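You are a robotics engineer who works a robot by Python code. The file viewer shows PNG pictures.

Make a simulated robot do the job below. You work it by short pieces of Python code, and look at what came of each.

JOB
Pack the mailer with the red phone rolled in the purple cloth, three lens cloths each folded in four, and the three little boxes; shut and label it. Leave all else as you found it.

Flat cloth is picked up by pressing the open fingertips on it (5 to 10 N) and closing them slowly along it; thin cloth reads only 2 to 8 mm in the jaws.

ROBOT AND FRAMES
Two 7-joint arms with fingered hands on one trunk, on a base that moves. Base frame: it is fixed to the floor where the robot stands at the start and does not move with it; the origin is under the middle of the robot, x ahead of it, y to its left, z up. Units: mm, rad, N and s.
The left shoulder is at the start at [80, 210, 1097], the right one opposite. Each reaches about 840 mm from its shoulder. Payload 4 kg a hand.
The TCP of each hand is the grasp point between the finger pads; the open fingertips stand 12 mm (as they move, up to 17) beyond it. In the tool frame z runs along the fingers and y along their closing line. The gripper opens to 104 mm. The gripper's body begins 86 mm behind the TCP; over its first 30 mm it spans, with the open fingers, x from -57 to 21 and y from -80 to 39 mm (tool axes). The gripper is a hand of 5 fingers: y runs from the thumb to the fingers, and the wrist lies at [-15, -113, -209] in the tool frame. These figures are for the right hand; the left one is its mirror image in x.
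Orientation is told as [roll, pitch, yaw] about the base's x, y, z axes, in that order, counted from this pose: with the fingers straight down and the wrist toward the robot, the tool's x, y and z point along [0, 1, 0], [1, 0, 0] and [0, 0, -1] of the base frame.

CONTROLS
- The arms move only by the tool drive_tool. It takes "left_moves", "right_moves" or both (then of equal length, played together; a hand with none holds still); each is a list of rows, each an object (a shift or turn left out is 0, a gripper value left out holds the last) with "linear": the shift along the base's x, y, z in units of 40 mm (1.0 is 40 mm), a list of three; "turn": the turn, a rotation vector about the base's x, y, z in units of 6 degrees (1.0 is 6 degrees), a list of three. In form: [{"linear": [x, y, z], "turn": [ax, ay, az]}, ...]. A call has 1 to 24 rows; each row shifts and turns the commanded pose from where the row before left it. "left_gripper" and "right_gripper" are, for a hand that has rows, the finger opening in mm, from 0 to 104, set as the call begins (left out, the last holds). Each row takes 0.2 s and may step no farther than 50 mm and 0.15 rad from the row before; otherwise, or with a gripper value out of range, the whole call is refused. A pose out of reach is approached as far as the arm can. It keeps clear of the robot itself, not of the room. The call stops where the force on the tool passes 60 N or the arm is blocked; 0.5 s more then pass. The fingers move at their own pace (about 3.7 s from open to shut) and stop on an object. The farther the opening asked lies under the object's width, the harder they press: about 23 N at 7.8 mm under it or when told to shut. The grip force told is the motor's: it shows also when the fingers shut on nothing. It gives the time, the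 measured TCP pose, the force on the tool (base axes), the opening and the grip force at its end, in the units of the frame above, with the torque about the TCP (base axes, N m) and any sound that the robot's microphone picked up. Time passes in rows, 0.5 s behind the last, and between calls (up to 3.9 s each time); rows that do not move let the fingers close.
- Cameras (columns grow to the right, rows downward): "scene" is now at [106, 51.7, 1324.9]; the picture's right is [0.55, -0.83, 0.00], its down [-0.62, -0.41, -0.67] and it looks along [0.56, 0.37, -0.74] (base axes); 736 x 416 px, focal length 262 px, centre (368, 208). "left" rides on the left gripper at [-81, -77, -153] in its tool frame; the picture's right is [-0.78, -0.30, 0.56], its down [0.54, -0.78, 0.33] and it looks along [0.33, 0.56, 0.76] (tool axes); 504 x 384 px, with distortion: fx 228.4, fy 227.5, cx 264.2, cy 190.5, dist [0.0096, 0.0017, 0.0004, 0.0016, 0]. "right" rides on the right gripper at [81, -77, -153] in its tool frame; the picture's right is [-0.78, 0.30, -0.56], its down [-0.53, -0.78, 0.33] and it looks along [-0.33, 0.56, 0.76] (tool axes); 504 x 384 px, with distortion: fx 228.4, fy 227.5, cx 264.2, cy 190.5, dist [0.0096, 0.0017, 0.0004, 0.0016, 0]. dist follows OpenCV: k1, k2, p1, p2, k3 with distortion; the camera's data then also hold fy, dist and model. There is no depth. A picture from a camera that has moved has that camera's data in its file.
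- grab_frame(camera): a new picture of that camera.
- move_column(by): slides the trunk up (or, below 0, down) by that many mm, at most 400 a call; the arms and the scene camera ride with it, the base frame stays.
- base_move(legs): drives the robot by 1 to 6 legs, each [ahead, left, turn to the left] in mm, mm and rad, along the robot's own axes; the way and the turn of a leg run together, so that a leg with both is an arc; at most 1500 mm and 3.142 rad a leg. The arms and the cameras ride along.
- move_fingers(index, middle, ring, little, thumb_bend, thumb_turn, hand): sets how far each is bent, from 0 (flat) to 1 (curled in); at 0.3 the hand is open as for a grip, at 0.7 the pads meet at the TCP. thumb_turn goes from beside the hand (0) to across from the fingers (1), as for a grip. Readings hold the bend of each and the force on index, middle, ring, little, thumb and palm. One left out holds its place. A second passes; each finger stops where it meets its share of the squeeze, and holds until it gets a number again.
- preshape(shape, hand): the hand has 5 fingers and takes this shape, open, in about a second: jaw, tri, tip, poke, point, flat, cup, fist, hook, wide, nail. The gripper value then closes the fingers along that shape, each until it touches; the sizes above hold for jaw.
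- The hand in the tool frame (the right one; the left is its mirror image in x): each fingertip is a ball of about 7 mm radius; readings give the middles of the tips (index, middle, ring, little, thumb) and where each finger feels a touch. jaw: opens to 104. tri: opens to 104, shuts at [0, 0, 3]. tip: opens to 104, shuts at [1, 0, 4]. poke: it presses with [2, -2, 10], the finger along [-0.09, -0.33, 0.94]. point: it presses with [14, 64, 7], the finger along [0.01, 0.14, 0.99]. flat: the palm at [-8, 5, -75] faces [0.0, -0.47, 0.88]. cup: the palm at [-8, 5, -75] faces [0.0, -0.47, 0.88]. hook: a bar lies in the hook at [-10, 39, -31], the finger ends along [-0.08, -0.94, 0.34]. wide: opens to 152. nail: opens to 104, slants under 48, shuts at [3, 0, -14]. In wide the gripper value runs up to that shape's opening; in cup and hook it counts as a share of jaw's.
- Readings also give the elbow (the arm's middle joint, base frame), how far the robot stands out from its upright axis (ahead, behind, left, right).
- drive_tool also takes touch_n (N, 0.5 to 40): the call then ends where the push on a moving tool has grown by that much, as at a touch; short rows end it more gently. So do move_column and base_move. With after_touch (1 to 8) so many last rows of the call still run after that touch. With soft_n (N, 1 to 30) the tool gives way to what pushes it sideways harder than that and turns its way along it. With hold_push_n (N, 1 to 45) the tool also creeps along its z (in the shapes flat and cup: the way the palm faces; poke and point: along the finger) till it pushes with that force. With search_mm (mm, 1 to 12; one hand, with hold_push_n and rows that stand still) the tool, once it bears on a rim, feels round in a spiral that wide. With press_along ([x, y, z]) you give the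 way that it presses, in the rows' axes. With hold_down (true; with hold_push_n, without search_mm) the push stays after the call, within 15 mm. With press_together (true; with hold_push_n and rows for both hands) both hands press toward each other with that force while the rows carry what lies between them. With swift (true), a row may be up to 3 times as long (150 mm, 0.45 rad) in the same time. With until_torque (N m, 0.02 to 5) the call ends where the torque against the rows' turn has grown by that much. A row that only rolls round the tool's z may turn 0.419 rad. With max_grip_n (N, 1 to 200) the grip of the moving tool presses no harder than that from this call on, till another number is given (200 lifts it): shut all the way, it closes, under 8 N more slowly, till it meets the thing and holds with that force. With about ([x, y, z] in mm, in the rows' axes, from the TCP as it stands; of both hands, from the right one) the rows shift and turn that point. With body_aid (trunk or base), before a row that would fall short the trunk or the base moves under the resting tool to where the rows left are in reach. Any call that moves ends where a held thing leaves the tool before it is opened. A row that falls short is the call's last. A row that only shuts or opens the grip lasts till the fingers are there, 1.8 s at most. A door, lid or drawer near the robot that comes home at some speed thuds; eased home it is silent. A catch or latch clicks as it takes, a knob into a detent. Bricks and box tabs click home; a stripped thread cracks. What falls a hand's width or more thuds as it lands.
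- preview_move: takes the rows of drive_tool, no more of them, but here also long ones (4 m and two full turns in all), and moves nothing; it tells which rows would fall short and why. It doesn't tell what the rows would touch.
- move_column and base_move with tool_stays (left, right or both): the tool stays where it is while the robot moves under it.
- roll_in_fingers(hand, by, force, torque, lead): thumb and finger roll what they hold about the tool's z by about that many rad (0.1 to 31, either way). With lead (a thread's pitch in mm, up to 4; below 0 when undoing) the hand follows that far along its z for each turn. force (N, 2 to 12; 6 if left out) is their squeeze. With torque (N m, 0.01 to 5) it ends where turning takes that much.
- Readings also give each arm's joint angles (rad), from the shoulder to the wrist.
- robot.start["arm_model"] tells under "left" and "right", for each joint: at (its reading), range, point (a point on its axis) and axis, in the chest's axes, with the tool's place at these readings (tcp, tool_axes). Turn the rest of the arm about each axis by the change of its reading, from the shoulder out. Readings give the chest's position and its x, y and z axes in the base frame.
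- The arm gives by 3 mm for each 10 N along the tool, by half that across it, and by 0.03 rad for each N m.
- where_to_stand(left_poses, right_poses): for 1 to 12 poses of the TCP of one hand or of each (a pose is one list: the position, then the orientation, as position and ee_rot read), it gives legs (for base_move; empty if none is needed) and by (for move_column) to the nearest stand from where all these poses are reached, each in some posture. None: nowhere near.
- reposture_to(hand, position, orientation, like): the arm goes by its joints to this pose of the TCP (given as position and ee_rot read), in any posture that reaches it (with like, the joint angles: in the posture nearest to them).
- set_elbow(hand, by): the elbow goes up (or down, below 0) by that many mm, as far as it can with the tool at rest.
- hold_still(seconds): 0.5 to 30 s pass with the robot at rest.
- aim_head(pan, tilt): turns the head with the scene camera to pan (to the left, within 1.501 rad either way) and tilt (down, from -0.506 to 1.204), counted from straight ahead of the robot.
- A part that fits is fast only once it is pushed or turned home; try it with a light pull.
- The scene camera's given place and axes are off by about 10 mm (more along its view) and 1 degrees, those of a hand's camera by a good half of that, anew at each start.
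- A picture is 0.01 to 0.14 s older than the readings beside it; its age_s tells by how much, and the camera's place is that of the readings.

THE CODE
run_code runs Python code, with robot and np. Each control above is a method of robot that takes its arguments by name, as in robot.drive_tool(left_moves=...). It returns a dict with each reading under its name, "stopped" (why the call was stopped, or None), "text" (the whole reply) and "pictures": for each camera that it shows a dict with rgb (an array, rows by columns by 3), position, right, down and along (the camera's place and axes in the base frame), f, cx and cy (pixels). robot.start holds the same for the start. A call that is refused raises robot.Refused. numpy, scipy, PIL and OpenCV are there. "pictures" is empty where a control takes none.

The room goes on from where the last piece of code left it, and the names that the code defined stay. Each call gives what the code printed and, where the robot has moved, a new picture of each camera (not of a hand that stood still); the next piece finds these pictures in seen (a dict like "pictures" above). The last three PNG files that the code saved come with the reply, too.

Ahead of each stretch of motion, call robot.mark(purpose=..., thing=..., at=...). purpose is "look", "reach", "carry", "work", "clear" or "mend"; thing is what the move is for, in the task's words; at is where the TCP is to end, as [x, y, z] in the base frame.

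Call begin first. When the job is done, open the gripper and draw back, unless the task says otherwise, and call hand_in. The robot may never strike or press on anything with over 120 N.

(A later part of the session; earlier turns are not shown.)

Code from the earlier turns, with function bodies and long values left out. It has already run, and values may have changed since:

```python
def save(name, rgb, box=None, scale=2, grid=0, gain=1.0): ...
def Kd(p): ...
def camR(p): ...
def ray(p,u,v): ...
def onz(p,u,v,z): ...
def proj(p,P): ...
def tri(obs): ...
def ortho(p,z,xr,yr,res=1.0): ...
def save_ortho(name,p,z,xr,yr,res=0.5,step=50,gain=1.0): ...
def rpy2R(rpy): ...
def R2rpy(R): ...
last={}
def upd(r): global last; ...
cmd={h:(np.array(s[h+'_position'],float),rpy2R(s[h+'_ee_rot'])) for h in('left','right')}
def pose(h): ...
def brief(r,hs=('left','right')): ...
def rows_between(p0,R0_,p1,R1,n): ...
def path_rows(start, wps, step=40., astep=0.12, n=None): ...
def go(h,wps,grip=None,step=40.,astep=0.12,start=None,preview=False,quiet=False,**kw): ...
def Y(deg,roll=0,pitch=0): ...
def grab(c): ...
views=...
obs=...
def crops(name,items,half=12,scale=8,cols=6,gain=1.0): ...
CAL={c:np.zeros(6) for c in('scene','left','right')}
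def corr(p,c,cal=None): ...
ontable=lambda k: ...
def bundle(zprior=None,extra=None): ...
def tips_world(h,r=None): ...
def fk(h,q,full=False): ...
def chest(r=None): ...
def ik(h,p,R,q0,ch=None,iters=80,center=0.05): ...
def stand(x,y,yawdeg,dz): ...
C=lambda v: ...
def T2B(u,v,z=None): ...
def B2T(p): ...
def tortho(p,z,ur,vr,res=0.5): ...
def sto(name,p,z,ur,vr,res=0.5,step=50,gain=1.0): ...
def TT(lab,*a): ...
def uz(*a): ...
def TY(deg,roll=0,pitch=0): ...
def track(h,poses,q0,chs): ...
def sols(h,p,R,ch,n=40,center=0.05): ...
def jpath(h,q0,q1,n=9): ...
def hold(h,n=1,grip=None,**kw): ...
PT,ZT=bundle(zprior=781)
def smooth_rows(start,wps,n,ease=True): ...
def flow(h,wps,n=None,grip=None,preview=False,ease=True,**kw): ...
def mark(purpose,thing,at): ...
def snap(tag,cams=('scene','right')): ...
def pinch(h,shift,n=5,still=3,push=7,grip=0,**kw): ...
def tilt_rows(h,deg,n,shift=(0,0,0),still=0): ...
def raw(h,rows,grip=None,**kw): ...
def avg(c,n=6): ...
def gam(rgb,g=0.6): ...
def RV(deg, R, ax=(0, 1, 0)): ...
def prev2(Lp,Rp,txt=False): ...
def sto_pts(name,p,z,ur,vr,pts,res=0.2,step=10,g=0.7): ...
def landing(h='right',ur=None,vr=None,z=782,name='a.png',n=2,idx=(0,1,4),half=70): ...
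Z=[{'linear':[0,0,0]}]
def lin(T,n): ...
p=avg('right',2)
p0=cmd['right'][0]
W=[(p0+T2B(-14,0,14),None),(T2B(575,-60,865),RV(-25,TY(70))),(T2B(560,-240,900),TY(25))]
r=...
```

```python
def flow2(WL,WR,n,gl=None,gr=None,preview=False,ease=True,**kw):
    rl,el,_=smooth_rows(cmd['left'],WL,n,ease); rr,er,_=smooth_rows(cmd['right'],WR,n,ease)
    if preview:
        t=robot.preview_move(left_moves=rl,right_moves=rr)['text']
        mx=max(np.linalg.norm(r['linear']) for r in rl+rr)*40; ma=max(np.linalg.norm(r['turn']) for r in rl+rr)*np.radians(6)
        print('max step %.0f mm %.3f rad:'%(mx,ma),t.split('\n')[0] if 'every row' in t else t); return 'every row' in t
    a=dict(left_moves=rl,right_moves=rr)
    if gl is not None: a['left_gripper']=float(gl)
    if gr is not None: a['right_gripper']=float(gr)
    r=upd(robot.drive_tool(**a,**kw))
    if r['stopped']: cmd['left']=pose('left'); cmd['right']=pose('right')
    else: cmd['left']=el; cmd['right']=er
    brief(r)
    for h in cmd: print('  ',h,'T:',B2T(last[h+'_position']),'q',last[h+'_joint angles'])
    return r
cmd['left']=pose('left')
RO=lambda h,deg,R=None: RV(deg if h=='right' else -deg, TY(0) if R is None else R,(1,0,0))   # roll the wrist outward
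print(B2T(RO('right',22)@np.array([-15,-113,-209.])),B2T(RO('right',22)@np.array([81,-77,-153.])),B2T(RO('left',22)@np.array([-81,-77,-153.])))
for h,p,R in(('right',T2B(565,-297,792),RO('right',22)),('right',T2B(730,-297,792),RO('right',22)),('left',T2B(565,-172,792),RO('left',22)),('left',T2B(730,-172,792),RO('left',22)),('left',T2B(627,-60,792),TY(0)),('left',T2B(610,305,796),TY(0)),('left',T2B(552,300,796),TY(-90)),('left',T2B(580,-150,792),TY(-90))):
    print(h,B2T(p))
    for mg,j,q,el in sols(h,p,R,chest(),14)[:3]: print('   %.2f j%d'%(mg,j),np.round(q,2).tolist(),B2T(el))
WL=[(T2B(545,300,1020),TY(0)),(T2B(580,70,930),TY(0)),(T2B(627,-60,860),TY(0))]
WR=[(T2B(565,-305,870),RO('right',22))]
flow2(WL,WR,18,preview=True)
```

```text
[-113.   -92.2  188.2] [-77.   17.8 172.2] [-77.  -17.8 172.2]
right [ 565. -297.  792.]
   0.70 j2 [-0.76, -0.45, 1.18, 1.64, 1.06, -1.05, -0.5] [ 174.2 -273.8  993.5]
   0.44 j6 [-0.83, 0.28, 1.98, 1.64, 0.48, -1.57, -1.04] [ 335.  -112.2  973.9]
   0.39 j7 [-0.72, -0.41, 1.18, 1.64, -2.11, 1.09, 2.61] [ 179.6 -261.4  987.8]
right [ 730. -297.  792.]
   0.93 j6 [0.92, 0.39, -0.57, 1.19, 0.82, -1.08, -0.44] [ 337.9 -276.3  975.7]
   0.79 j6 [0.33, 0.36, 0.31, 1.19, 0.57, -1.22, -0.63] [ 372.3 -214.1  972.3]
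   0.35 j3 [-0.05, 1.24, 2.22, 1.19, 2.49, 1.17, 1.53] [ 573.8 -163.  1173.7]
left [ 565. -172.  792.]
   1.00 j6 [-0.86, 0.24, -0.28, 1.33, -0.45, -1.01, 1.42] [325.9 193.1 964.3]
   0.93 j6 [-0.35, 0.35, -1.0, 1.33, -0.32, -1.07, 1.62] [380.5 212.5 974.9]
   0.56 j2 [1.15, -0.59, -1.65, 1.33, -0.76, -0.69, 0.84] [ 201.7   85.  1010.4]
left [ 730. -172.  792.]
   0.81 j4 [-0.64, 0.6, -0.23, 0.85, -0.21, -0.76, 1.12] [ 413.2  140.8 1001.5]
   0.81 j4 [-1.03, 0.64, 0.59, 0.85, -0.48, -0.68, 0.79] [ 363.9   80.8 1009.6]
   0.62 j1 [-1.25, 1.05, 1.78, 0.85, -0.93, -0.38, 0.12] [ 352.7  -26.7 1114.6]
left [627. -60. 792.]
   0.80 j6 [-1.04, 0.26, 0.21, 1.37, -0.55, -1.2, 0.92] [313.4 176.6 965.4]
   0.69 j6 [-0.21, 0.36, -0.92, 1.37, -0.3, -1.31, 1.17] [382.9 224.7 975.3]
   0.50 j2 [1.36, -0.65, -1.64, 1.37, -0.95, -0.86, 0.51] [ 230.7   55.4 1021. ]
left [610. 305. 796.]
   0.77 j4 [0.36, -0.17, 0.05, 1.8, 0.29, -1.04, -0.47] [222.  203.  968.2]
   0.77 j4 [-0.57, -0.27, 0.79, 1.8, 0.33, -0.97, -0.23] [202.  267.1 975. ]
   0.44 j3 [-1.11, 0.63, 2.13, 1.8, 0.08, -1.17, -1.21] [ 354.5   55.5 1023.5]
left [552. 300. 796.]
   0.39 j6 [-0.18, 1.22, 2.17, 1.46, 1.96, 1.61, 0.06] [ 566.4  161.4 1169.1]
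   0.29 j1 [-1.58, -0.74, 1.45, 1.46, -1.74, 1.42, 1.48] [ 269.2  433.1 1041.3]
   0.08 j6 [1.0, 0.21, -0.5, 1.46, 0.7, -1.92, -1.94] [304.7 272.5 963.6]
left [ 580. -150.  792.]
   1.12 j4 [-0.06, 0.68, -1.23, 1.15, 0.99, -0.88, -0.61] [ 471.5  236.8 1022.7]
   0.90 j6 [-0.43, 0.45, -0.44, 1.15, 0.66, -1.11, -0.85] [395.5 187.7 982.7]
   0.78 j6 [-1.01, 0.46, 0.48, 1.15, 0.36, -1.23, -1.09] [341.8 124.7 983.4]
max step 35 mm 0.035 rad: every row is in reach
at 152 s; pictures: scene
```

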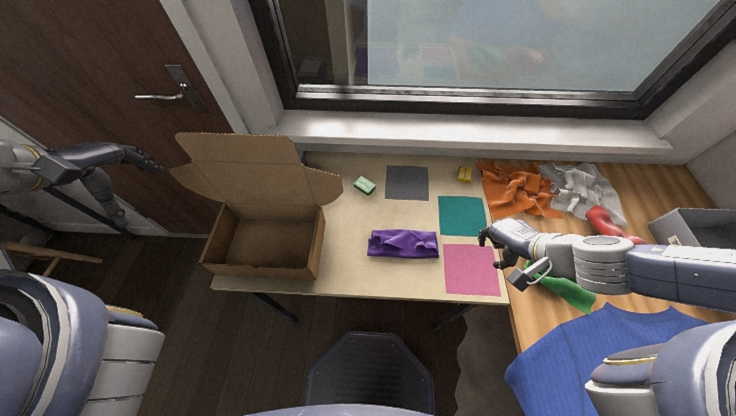

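```python
mark('reach','red phone rolled in the purple cloth',T2B(627,-60,792))
r=flow2(WL,WR,18,gl=96,gr=29)
snap(24,('scene','left','right'))
sto('a.png',C('L24'),788,(540,720),(-180,70),0.25,step=20,gain=1.3)
it=[]
for v in('L24',):
    for k in PT:
        uv=proj(C(v),PT[k])[0]
        if k[0] in 'kgt' and 5<uv[0]<views[v][1]['rgb'].shape[1]-5 and 5<uv[1]<views[v][1]['rgb'].shape[0]-5: it.append((k+' '+v+' %.1f %.1f'%tuple(uv),views[v][1]['rgb'],uv))
crops('b.png',it,cols=5)
```

```text
t 156.8 stopped: None
left pos [628.4, 8.7, 861.2] rot [0.0, 0.002, 0.108] F [-0.4, 0.9, -0.8] T [-0.13, -0.23, -0.04] open 96.8 grip 0.1 ff [0.0, 0.0, 0.0, 0.1, 0.1, 0.0] elb [246.0, 127.0, 992.0]
right pos [595.2, -240.9, 869.3] rot [0.386, -0.002, 0.112] F [0.0, -1.7, 0.6] T [0.01, 0.15, 0.1] open 26.1 grip 0.1 ff [0.0, 0.0, 0.0, 0.1, 0.0, 0.0] elb [324.0, -457.0, 1282.0]
  > left joints allow a turn about the tool's z of: [1.396, -1.396]
  > right joints allow a turn about the tool's z of: [2.793, -4.538]
   left T: [625.6 -60.3 861.2] q [1.485, -0.49, -2.068, 1.55, -0.77, -1.223, 0.565]
   right T: [ 565.2 -304.8  869.3] q [1.576, 1.588, -2.466, 1.84, 0.195, 0.056, 1.614]
at 157 s; pictures: scene, right, left, a.png, b.png
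```

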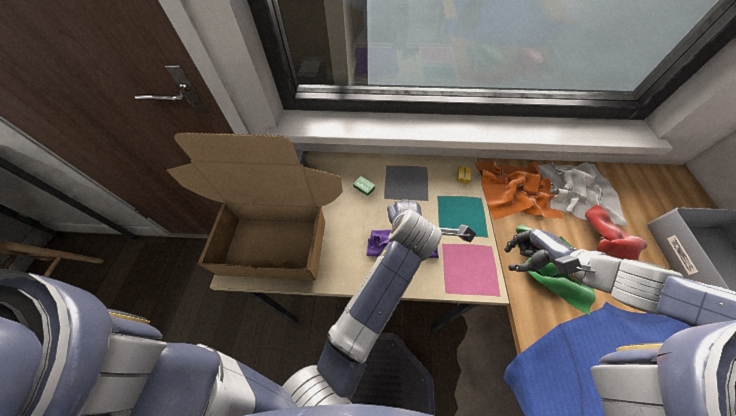

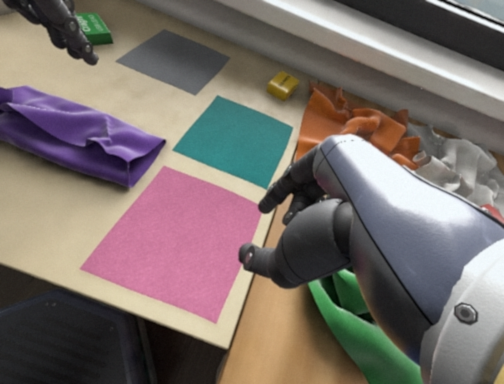

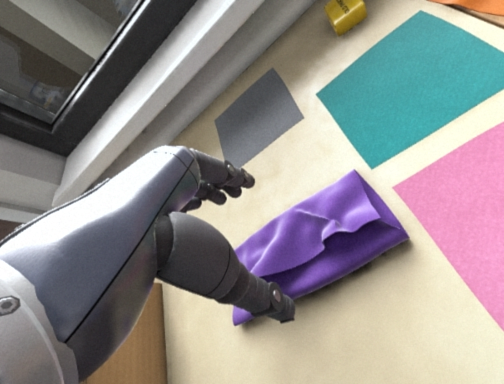

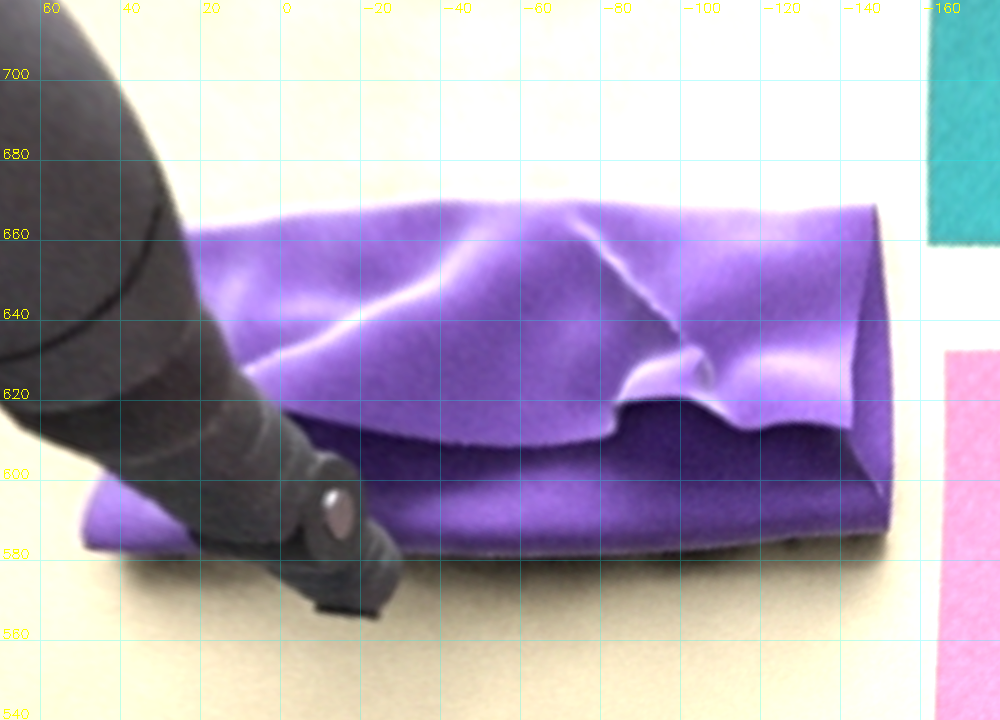

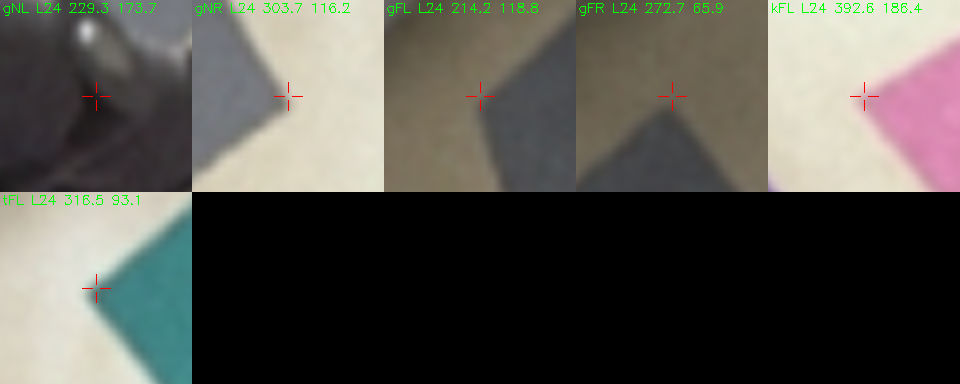

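```python
for k,uv in {'gNR':(303.4,117.6),'gFL':(213.5,120),'gFR':(272.5,67),'kFL':(391.7,187),'tFL':(315.3,93.6)}.items(): obs[k]['L24']=uv
import io,contextlib
with contextlib.redirect_stdout(io.StringIO()): PT,ZT=bundle(zprior=780.3)
print({c:np.round(CAL[c],2).tolist() for c in CAL})
RL=TY(1)
r=flow('left',[(T2B(626.5,-60,797),RL)],n=6,grip=101)
r=raw('left',lin((0,0,-3),1)+Z*3,hold_push_n=5)
print(B2T(tips_world('left')))
p=avg('left',2); save('a.png',gam(p['rgb']),(150,120,420,380),3.5,grid=20)
```

```text
{'scene': [2.23, 5.72, 8.2, -0.83, -0.51, -0.37], 'left': [0.94, -1.62, -0.12, -0.09, 0.5, 0.4], 'right': [4.08, 4.79, 3.66, -0.43, -0.05, -0.55]}
t 158.3 stopped: None
left pos [627.6, 8.8, 797.9] rot [0.002, 0.005, 0.126] F [-0.1, 0.1, 1.5] T [0.21, 0.01, 0.02] open 95.5 grip 0.0 ff [0.1, 0.0, 0.0, 0.1, 0.0, 0.1] elb [245.0, 145.0, 983.0]
  > left joints allow a turn about the tool's z of: [1.396, -1.222]
   T: [624.8 -60.1 797.9] q [1.48, -0.422, -2.049, 1.391, -0.777, -1.08, 0.712]
t 159.3 stopped: None
left pos [627.2, 9.2, 792.6] rot [0.002, 0.003, 0.126] F [-0.8, -0.1, 0.6] T [0.24, -0.2, 0.18] open 95.5 grip 0.1 ff [0.0, 0.0, 0.0, 0.1, 0.1, 0.0] elb [244.0, 147.0, 982.0]
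  > left joints allow a turn about the tool's z of: [1.396, -1.222]
   tips [[-5.8, 52.4, 5.4], [11.4, 57.9, 4.2], [27.7, 57.7, 0.0], [43.0, 56.2, -17.8], [-0.2, -58.3, 1.8]] touch None 
   T: [624.4 -59.7 792.6]
[[676.9 -64.6 787. ]
 [682.1 -47.3 788.2]
 [681.7 -31.1 792.5]
 [680.  -15.8 810.3]
 [566.1 -60.8 791. ]]
at 159 s; pictures: scene, left, a.png
```

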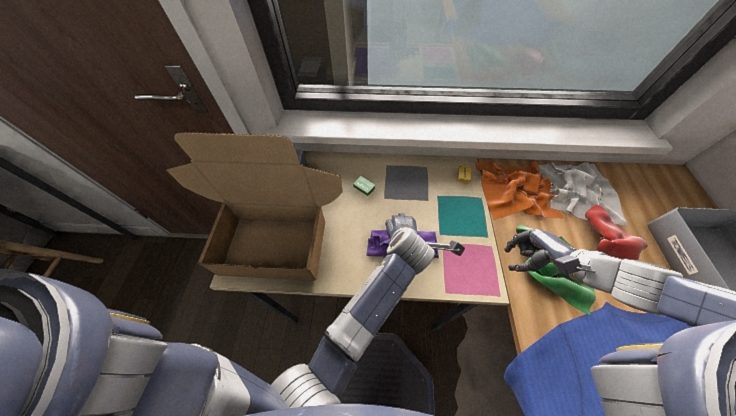

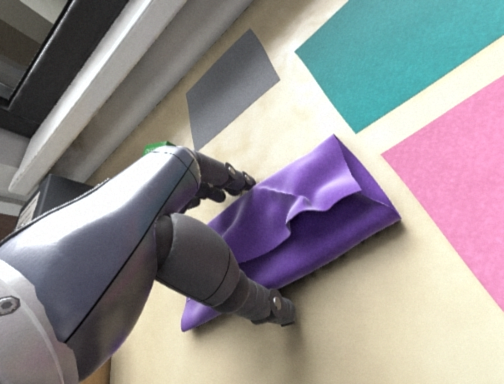

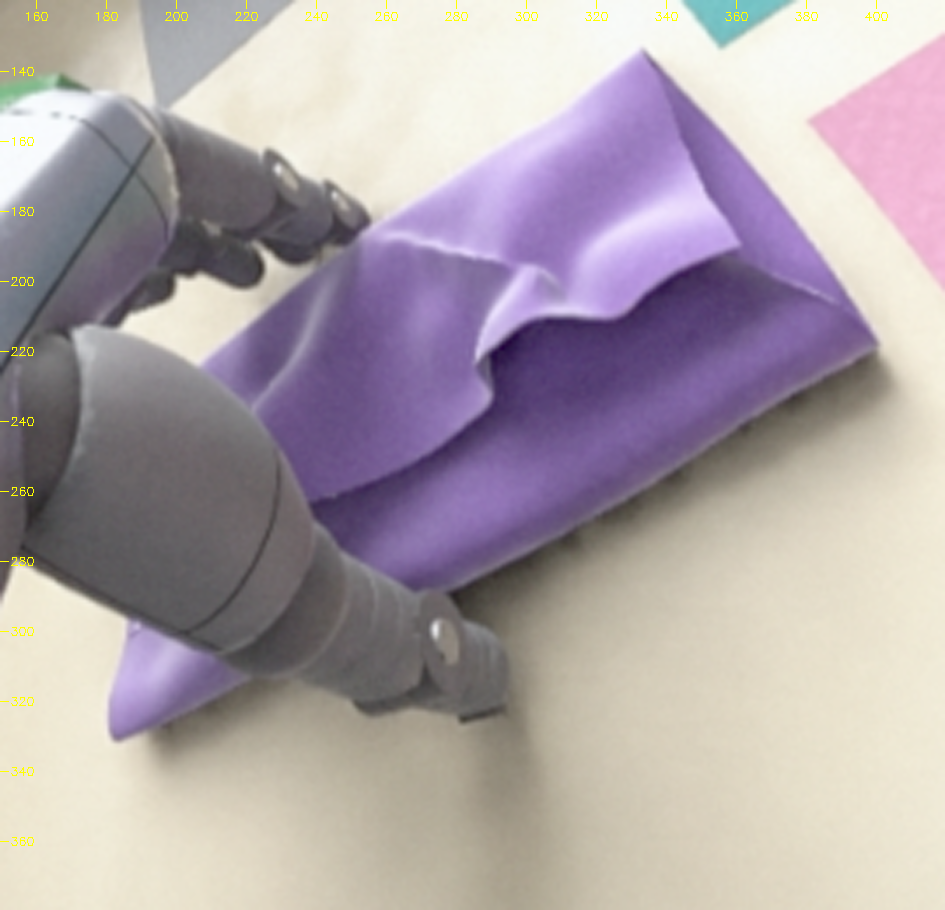

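```python
r=raw('left',tilt_rows('left',-0.6,1,T2B(2,0,-1),still=3),hold_push_n=5)
r=raw('left',Z*7,grip=50,hold_push_n=5,max_grip_n=18)
print(B2T(tips_world('left')))
pA=avg('left',3); save('a.png',gam(pA['rgb']),(150,120,420,380),3.5,grid=20)
```

```text
t 160.6 stopped: None
left pos [629.7, 8.6, 790.6] rot [0.004, -0.019, 0.126] F [-2.5, 1.0, 5.8] T [0.2, -0.53, 0.11] open 95.5 grip 0.1 ff [0.0, 5.5, 0.0, 0.0, 0.1, 0.0] elb [244.0, 148.0, 982.0]
  > left joints allow a turn about the tool's z of: [1.396, -1.222]
   tips [[-5.8, 52.4, 5.4], [11.3, 57.4, 3.7], [27.7, 57.7, 0.0], [43.0, 56.2, -17.8], [-0.2, -58.3, 1.8]] touch [None, [9.4, 60.4, 12.2], None, None, None] 
   T: [626.8 -60.6 790.6]
t 163.0 stopped: None
left pos [629.7, 8.4, 791.5] rot [0.002, -0.01, 0.124] F [-2.2, -0.1, 5.1] T [0.03, -0.16, 0.0] open 68.0 grip 18.1 ff [0.8, 1.7, 0.1, 0.1, 4.4, 0.0] elb [245.0, 146.0, 983.0]
  > left joints allow a turn about the tool's z of: [1.396, -1.222]
   tips [[-5.7, 40.4, 4.1], [11.2, 41.0, 4.3], [27.8, 38.5, 0.7], [42.4, 38.1, -12.6], [-0.2, -43.4, 2.9]] touch [[-7.3, 38.4, 6.6], [8.5, 40.9, 12.2], None, None, [-2.7, -44.4, 8.9]] 
   T: [626.8 -60.8 791.5]
[[667.3 -65.9 787.8]
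 [667.7 -49.  787.6]
 [664.9 -32.4 791.2]
 [664.2 -17.8 804.6]
 [583.5 -61.6 788.2]]
at 163 s; pictures: scene, left, a.png
```

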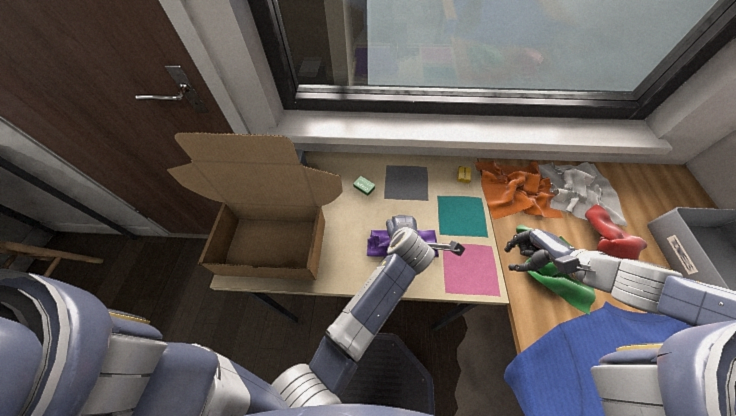

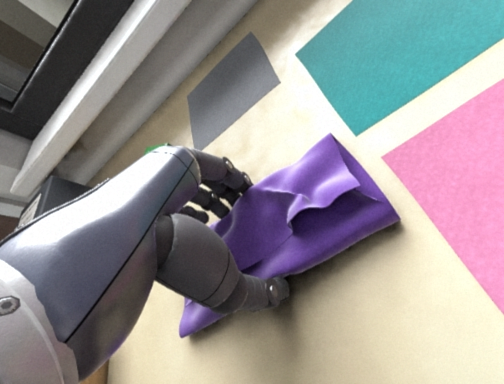

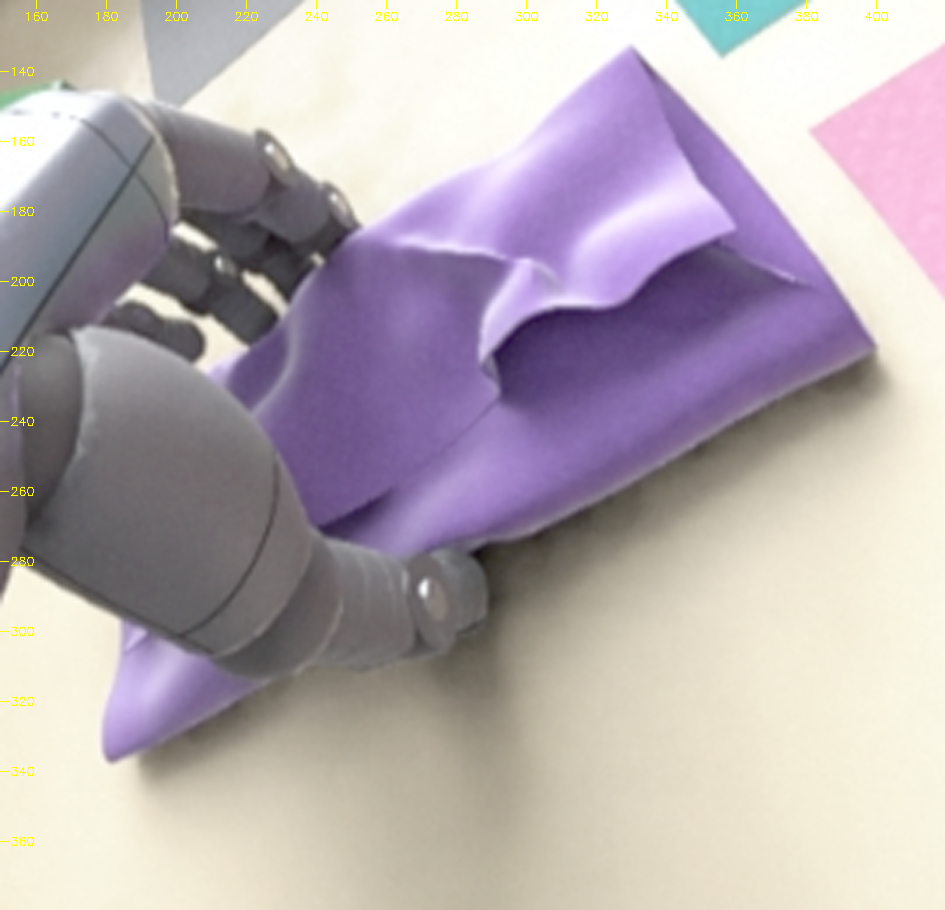

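```python
mark('carry','red phone rolled in the purple cloth, into the mailer',T2B(608,305,797))
p0=cmd['left'][0]
r=go('left',[(p0+T2B(0,0,15),None,3)])
print(r['left_fingertips'],r.get('left_touch'))
pB=avg('left',3)
r=upd(robot.hold_still(seconds=2)); brief(r,('left',)); print(r['left_fingertips'],r.get('left_touch'),r.get('left_mean force'))
pC=avg('left',3)
save('a.png',gam(pB['rgb']),(150,120,420,380),3.5,grid=20); save('b.png',gam(pC['rgb']),(150,120,420,380),3.5,grid=20)
sto('c.png',corr(avg('right',2),'right'),788,(540,720),(-180,70),0.25,step=20,gain=1.3)
```

```text
t 164.1 stopped: None
left pos [629.7, 9.2, 804.4] rot [0.003, -0.01, 0.126] F [-1.3, 0.5, 0.0] T [0.01, -0.31, 0.0] open 41.5 grip 11.0 ff [0.1, 0.0, 0.1, 0.0, 0.1, 0.1] elb [244.0, 143.0, 984.0]
  > left joints allow a turn about the tool's z of: [1.396, -1.222]
[[-6.9, 27.1, 4.5], [10.9, 33.8, 3.2], [28.4, 33.8, -0.1], [42.4, 38.1, -12.6], [-1.3, -14.0, -0.2]] None
t 166.3 stopped: None
left pos [630.2, 9.2, 804.3] rot [0.003, -0.009, 0.126] F [-0.6, 0.0, -0.8] T [0.06, -0.32, -0.01] open 49.2 grip 0.0 ff [0.0, 0.0, 0.0, 0.1, 0.1, 0.0] elb [244.0, 143.0, 984.0]
[[-6.2, 32.0, 3.9], [11.8, 32.5, 3.6], [28.5, 32.3, 0.3], [43.1, 34.4, -12.0], [-0.1, -33.3, 3.0]] None [-0.61, -0.04, -0.81]
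at 166 s; pictures: scene, left, a.png, b.png, c.png
```

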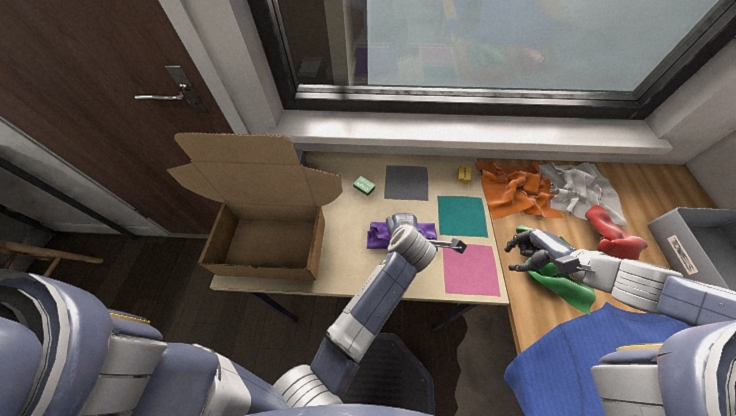

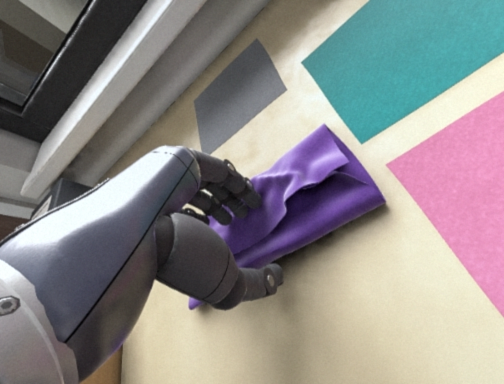

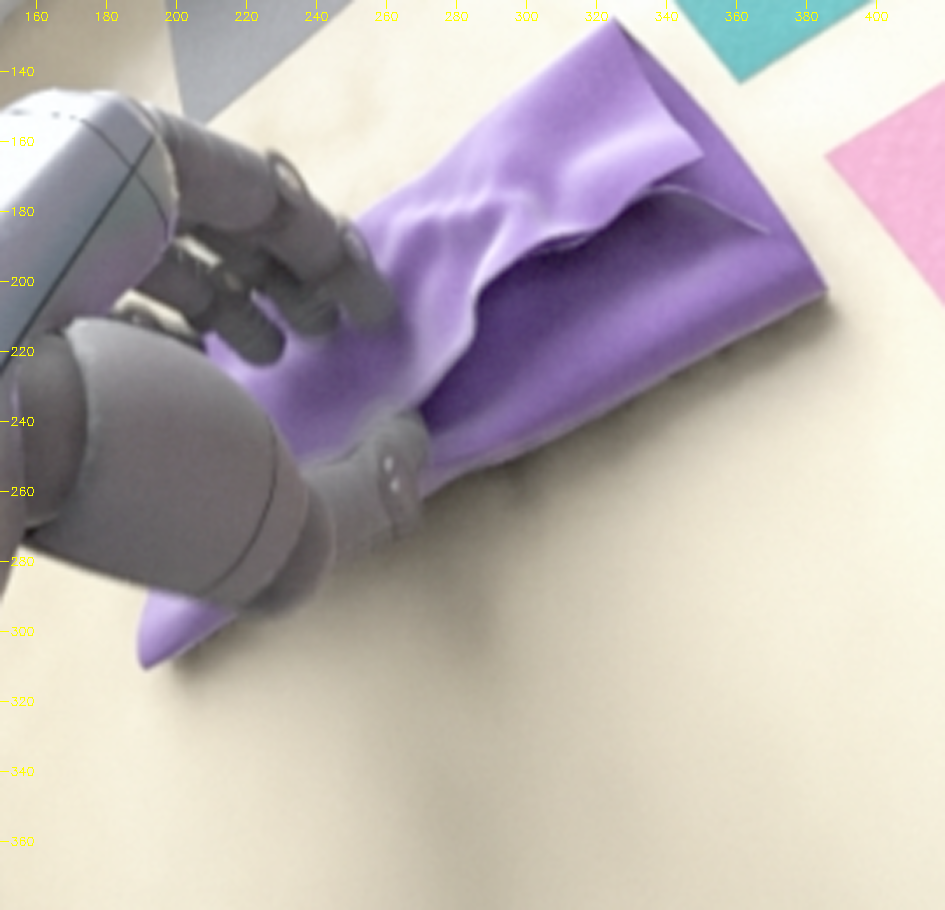

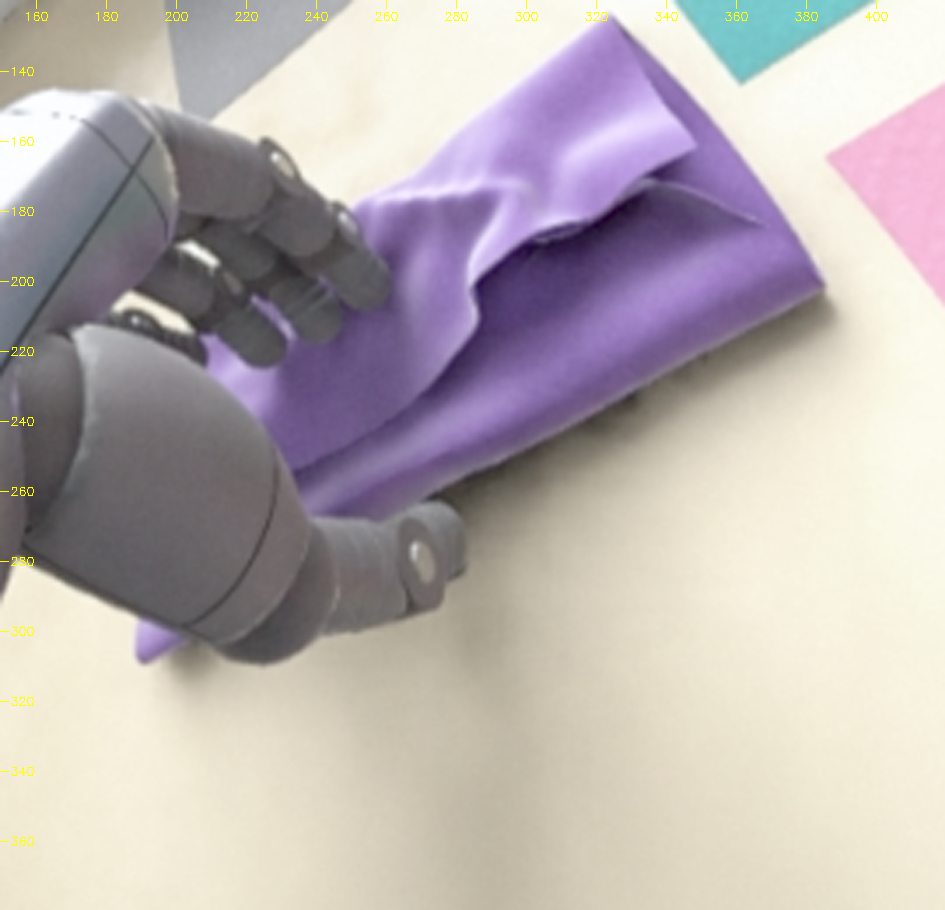

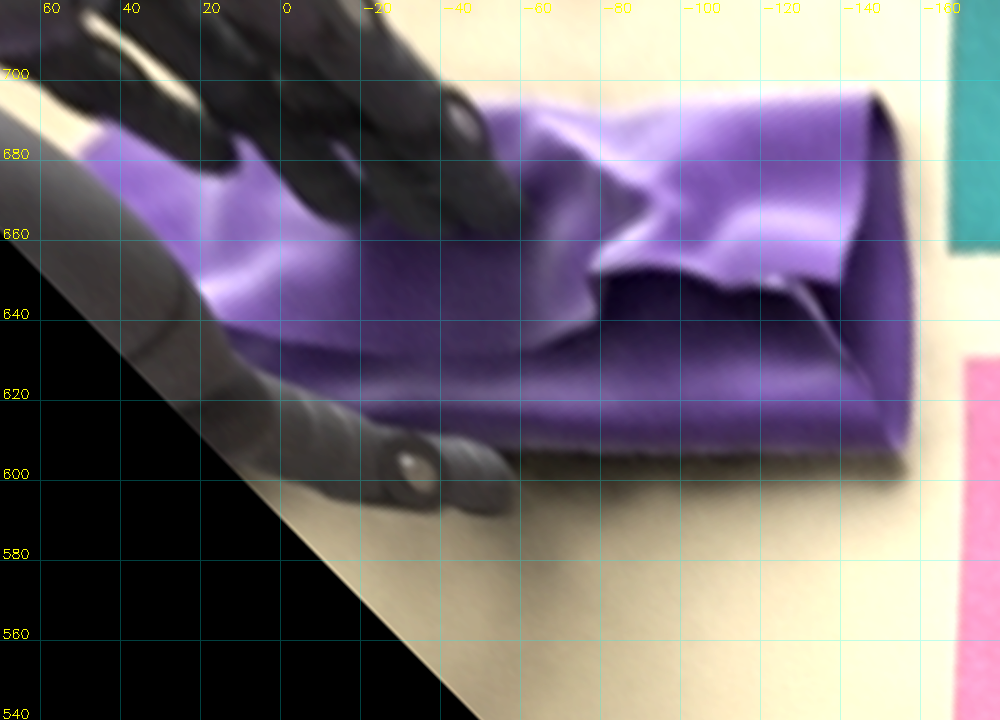

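```python
snap(25,('scene','left','right'))
sto('a.png',C('L25'),786,(560,740),(-180,70),0.25,step=20,gain=1.2)
sto('b.png',C('S25'),786,(560,740),(-180,70),0.25,step=20,gain=1.2)
# table front edge as seen by the hand cameras
for v,pts in(('R24',[(60,279),(200,337)]),('R23',[(20,145),(120,268)]),('R16',[(60,376),(300,338)])):
    print(v,[B2T(onz(C(v),*uv,780)) for uv in pts])
sto('c.png',C('R24'),780,(440,640),(-340,-60),0.25,step=20,gain=1.0)
rows=[]
W=[(T2B(650,-60,830),TY(0)),(T2B(650,-60,792),TY(0)),(T2B(560,-60,792),TY(0)),(T2B(484,-60,792),TY(0)),(T2B(484,-60,787),RV(-10,TY(0))),(T2B(490,-50,900),TY(0)),(T2B(560,150,920),TY(0)),(T2B(605,305,920),TY(0)),(T2B(608,305,800),TY(0))]
a=cmd['left']
for w in W: rows+=rows_between(*a,*w,1); a=w
print(robot.preview_move(left_moves=rows)['text'])
```

```text
R24 [array([ 483.9, -156.2,  780. ]), array([ 481.4, -294. ,  780. ])]
R23 [array([479.8, -59.8, 780. ]), array([ 481.8, -203. ,  780. ])]
R16 [array([478.6,  56.6, 780. ]), array([ 483.6, -107. ,  780. ])]
every row is in reach
left fingertips at the last pose, as now bent (base frame): [[604.0, 368.0, 793.0], [602.0, 385.0, 793.0], [600.0, 402.0, 797.0], [600.0, 417.0, 810.0], [538.0, 367.0, 794.0]]
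at 166 s; pictures: scene, a.png, b.png, c.png
```

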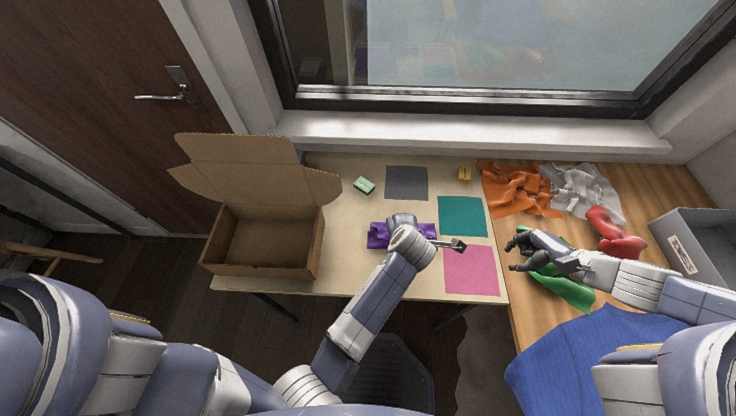

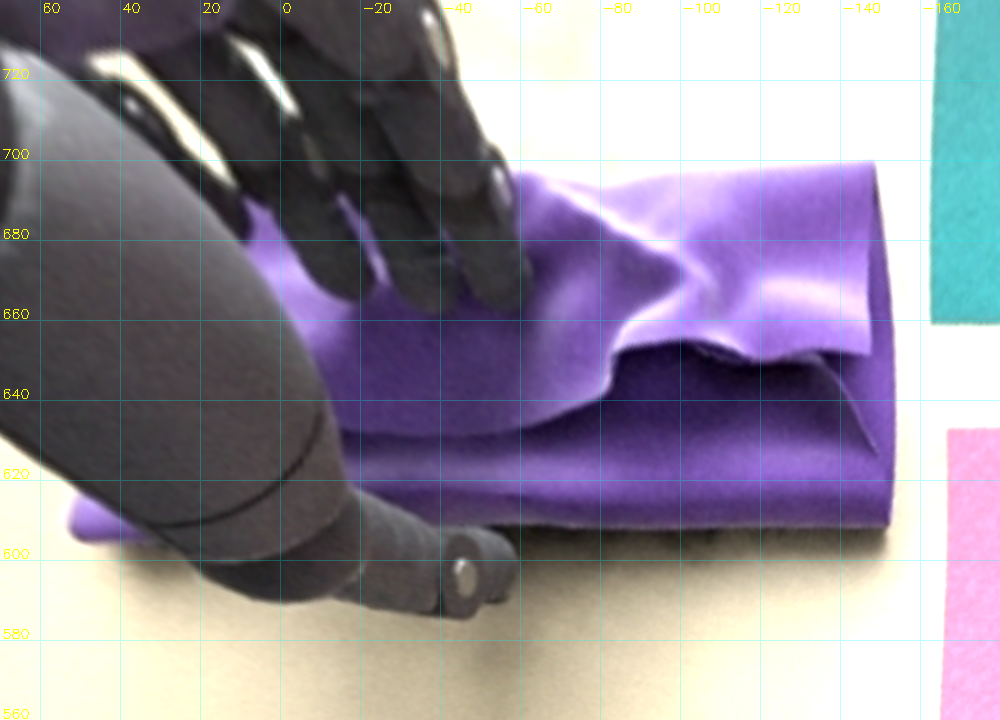

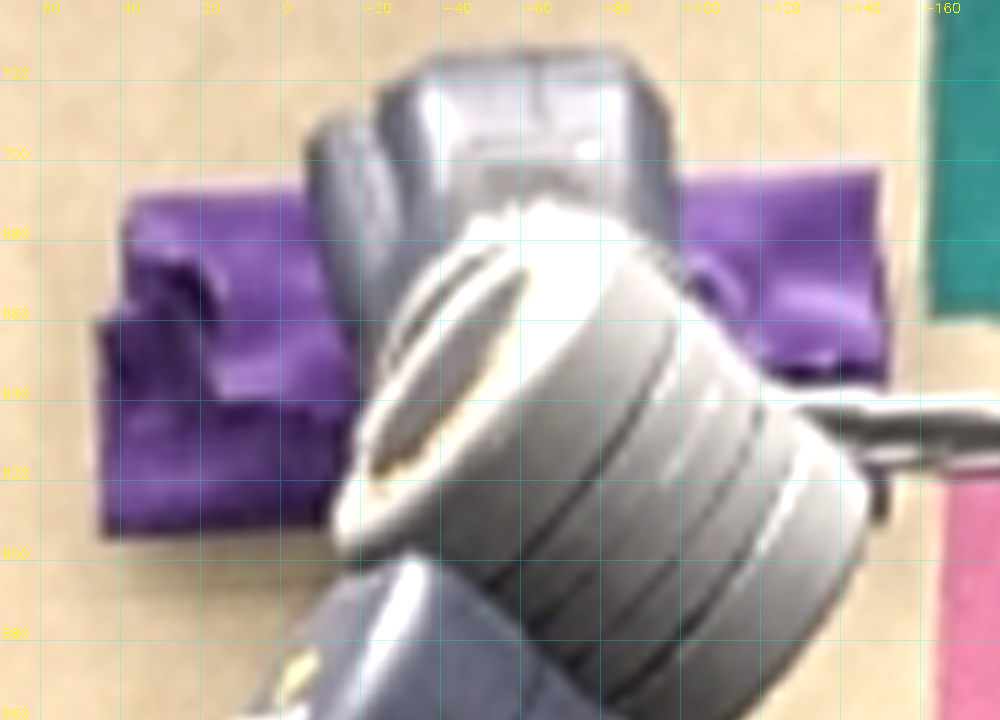

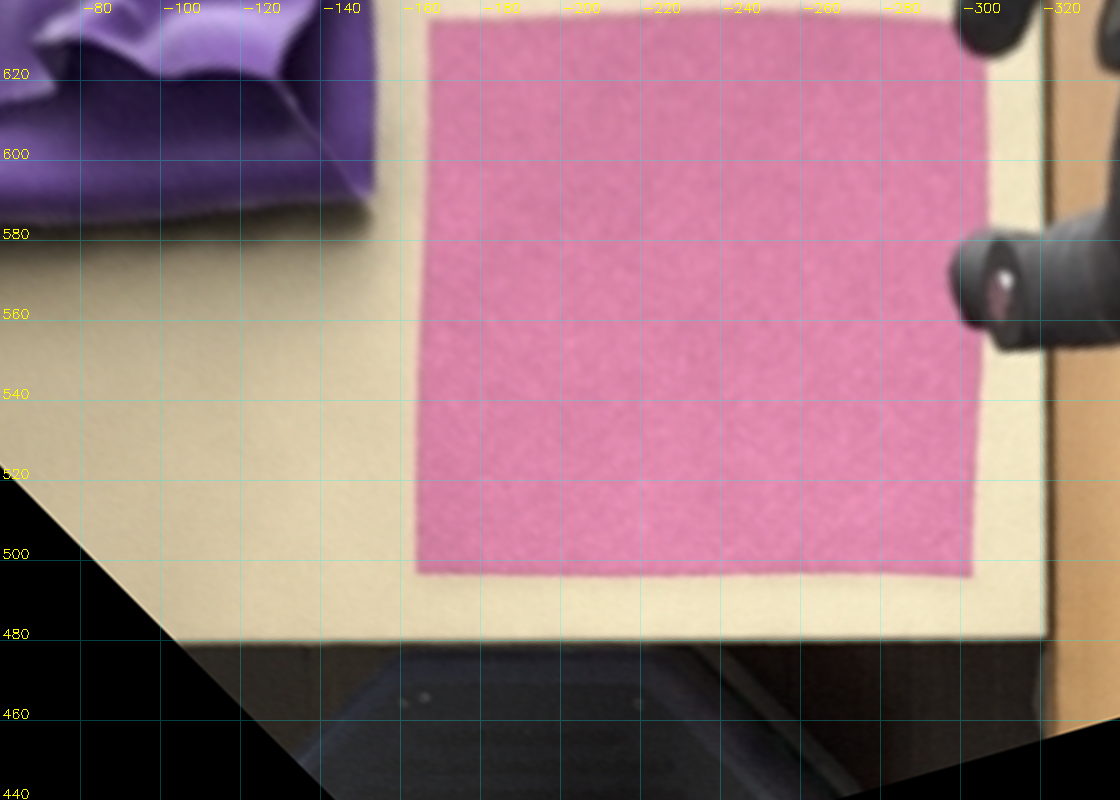

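```python
import inspect
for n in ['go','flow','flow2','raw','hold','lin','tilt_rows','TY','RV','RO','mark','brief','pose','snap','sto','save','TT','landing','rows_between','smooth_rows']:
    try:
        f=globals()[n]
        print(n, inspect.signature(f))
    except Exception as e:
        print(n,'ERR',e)
print(cmd)
snap('26',['scene','left','right'])
print(list(views.keys())[-6:])
save('s.png',views['S26']['rgb'],None,2)
save('l.png',views['L26']['rgb'],None,2)
save('r.png',views['R26']['rgb'],None,2)
```

```text
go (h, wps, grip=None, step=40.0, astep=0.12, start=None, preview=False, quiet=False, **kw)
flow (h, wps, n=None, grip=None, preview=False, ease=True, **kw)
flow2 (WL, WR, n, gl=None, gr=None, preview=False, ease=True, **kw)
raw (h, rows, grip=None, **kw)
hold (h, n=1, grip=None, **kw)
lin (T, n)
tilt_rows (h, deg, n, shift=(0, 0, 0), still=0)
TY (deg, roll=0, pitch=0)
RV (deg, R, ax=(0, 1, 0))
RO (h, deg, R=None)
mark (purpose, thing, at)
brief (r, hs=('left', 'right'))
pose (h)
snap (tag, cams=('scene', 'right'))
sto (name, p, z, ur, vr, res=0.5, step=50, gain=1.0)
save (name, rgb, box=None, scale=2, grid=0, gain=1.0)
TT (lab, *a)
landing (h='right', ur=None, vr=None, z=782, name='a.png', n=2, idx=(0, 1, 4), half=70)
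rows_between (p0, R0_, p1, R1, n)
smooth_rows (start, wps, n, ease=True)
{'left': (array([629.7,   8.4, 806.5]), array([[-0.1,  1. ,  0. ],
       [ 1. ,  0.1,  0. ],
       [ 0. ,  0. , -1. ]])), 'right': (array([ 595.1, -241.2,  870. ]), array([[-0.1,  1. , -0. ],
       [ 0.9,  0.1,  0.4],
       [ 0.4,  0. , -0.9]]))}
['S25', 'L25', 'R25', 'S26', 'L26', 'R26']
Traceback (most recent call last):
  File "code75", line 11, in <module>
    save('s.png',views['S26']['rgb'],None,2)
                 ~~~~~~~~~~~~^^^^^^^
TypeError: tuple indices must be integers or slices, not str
at 166 s; pictures: none, as the robot has not moved
```

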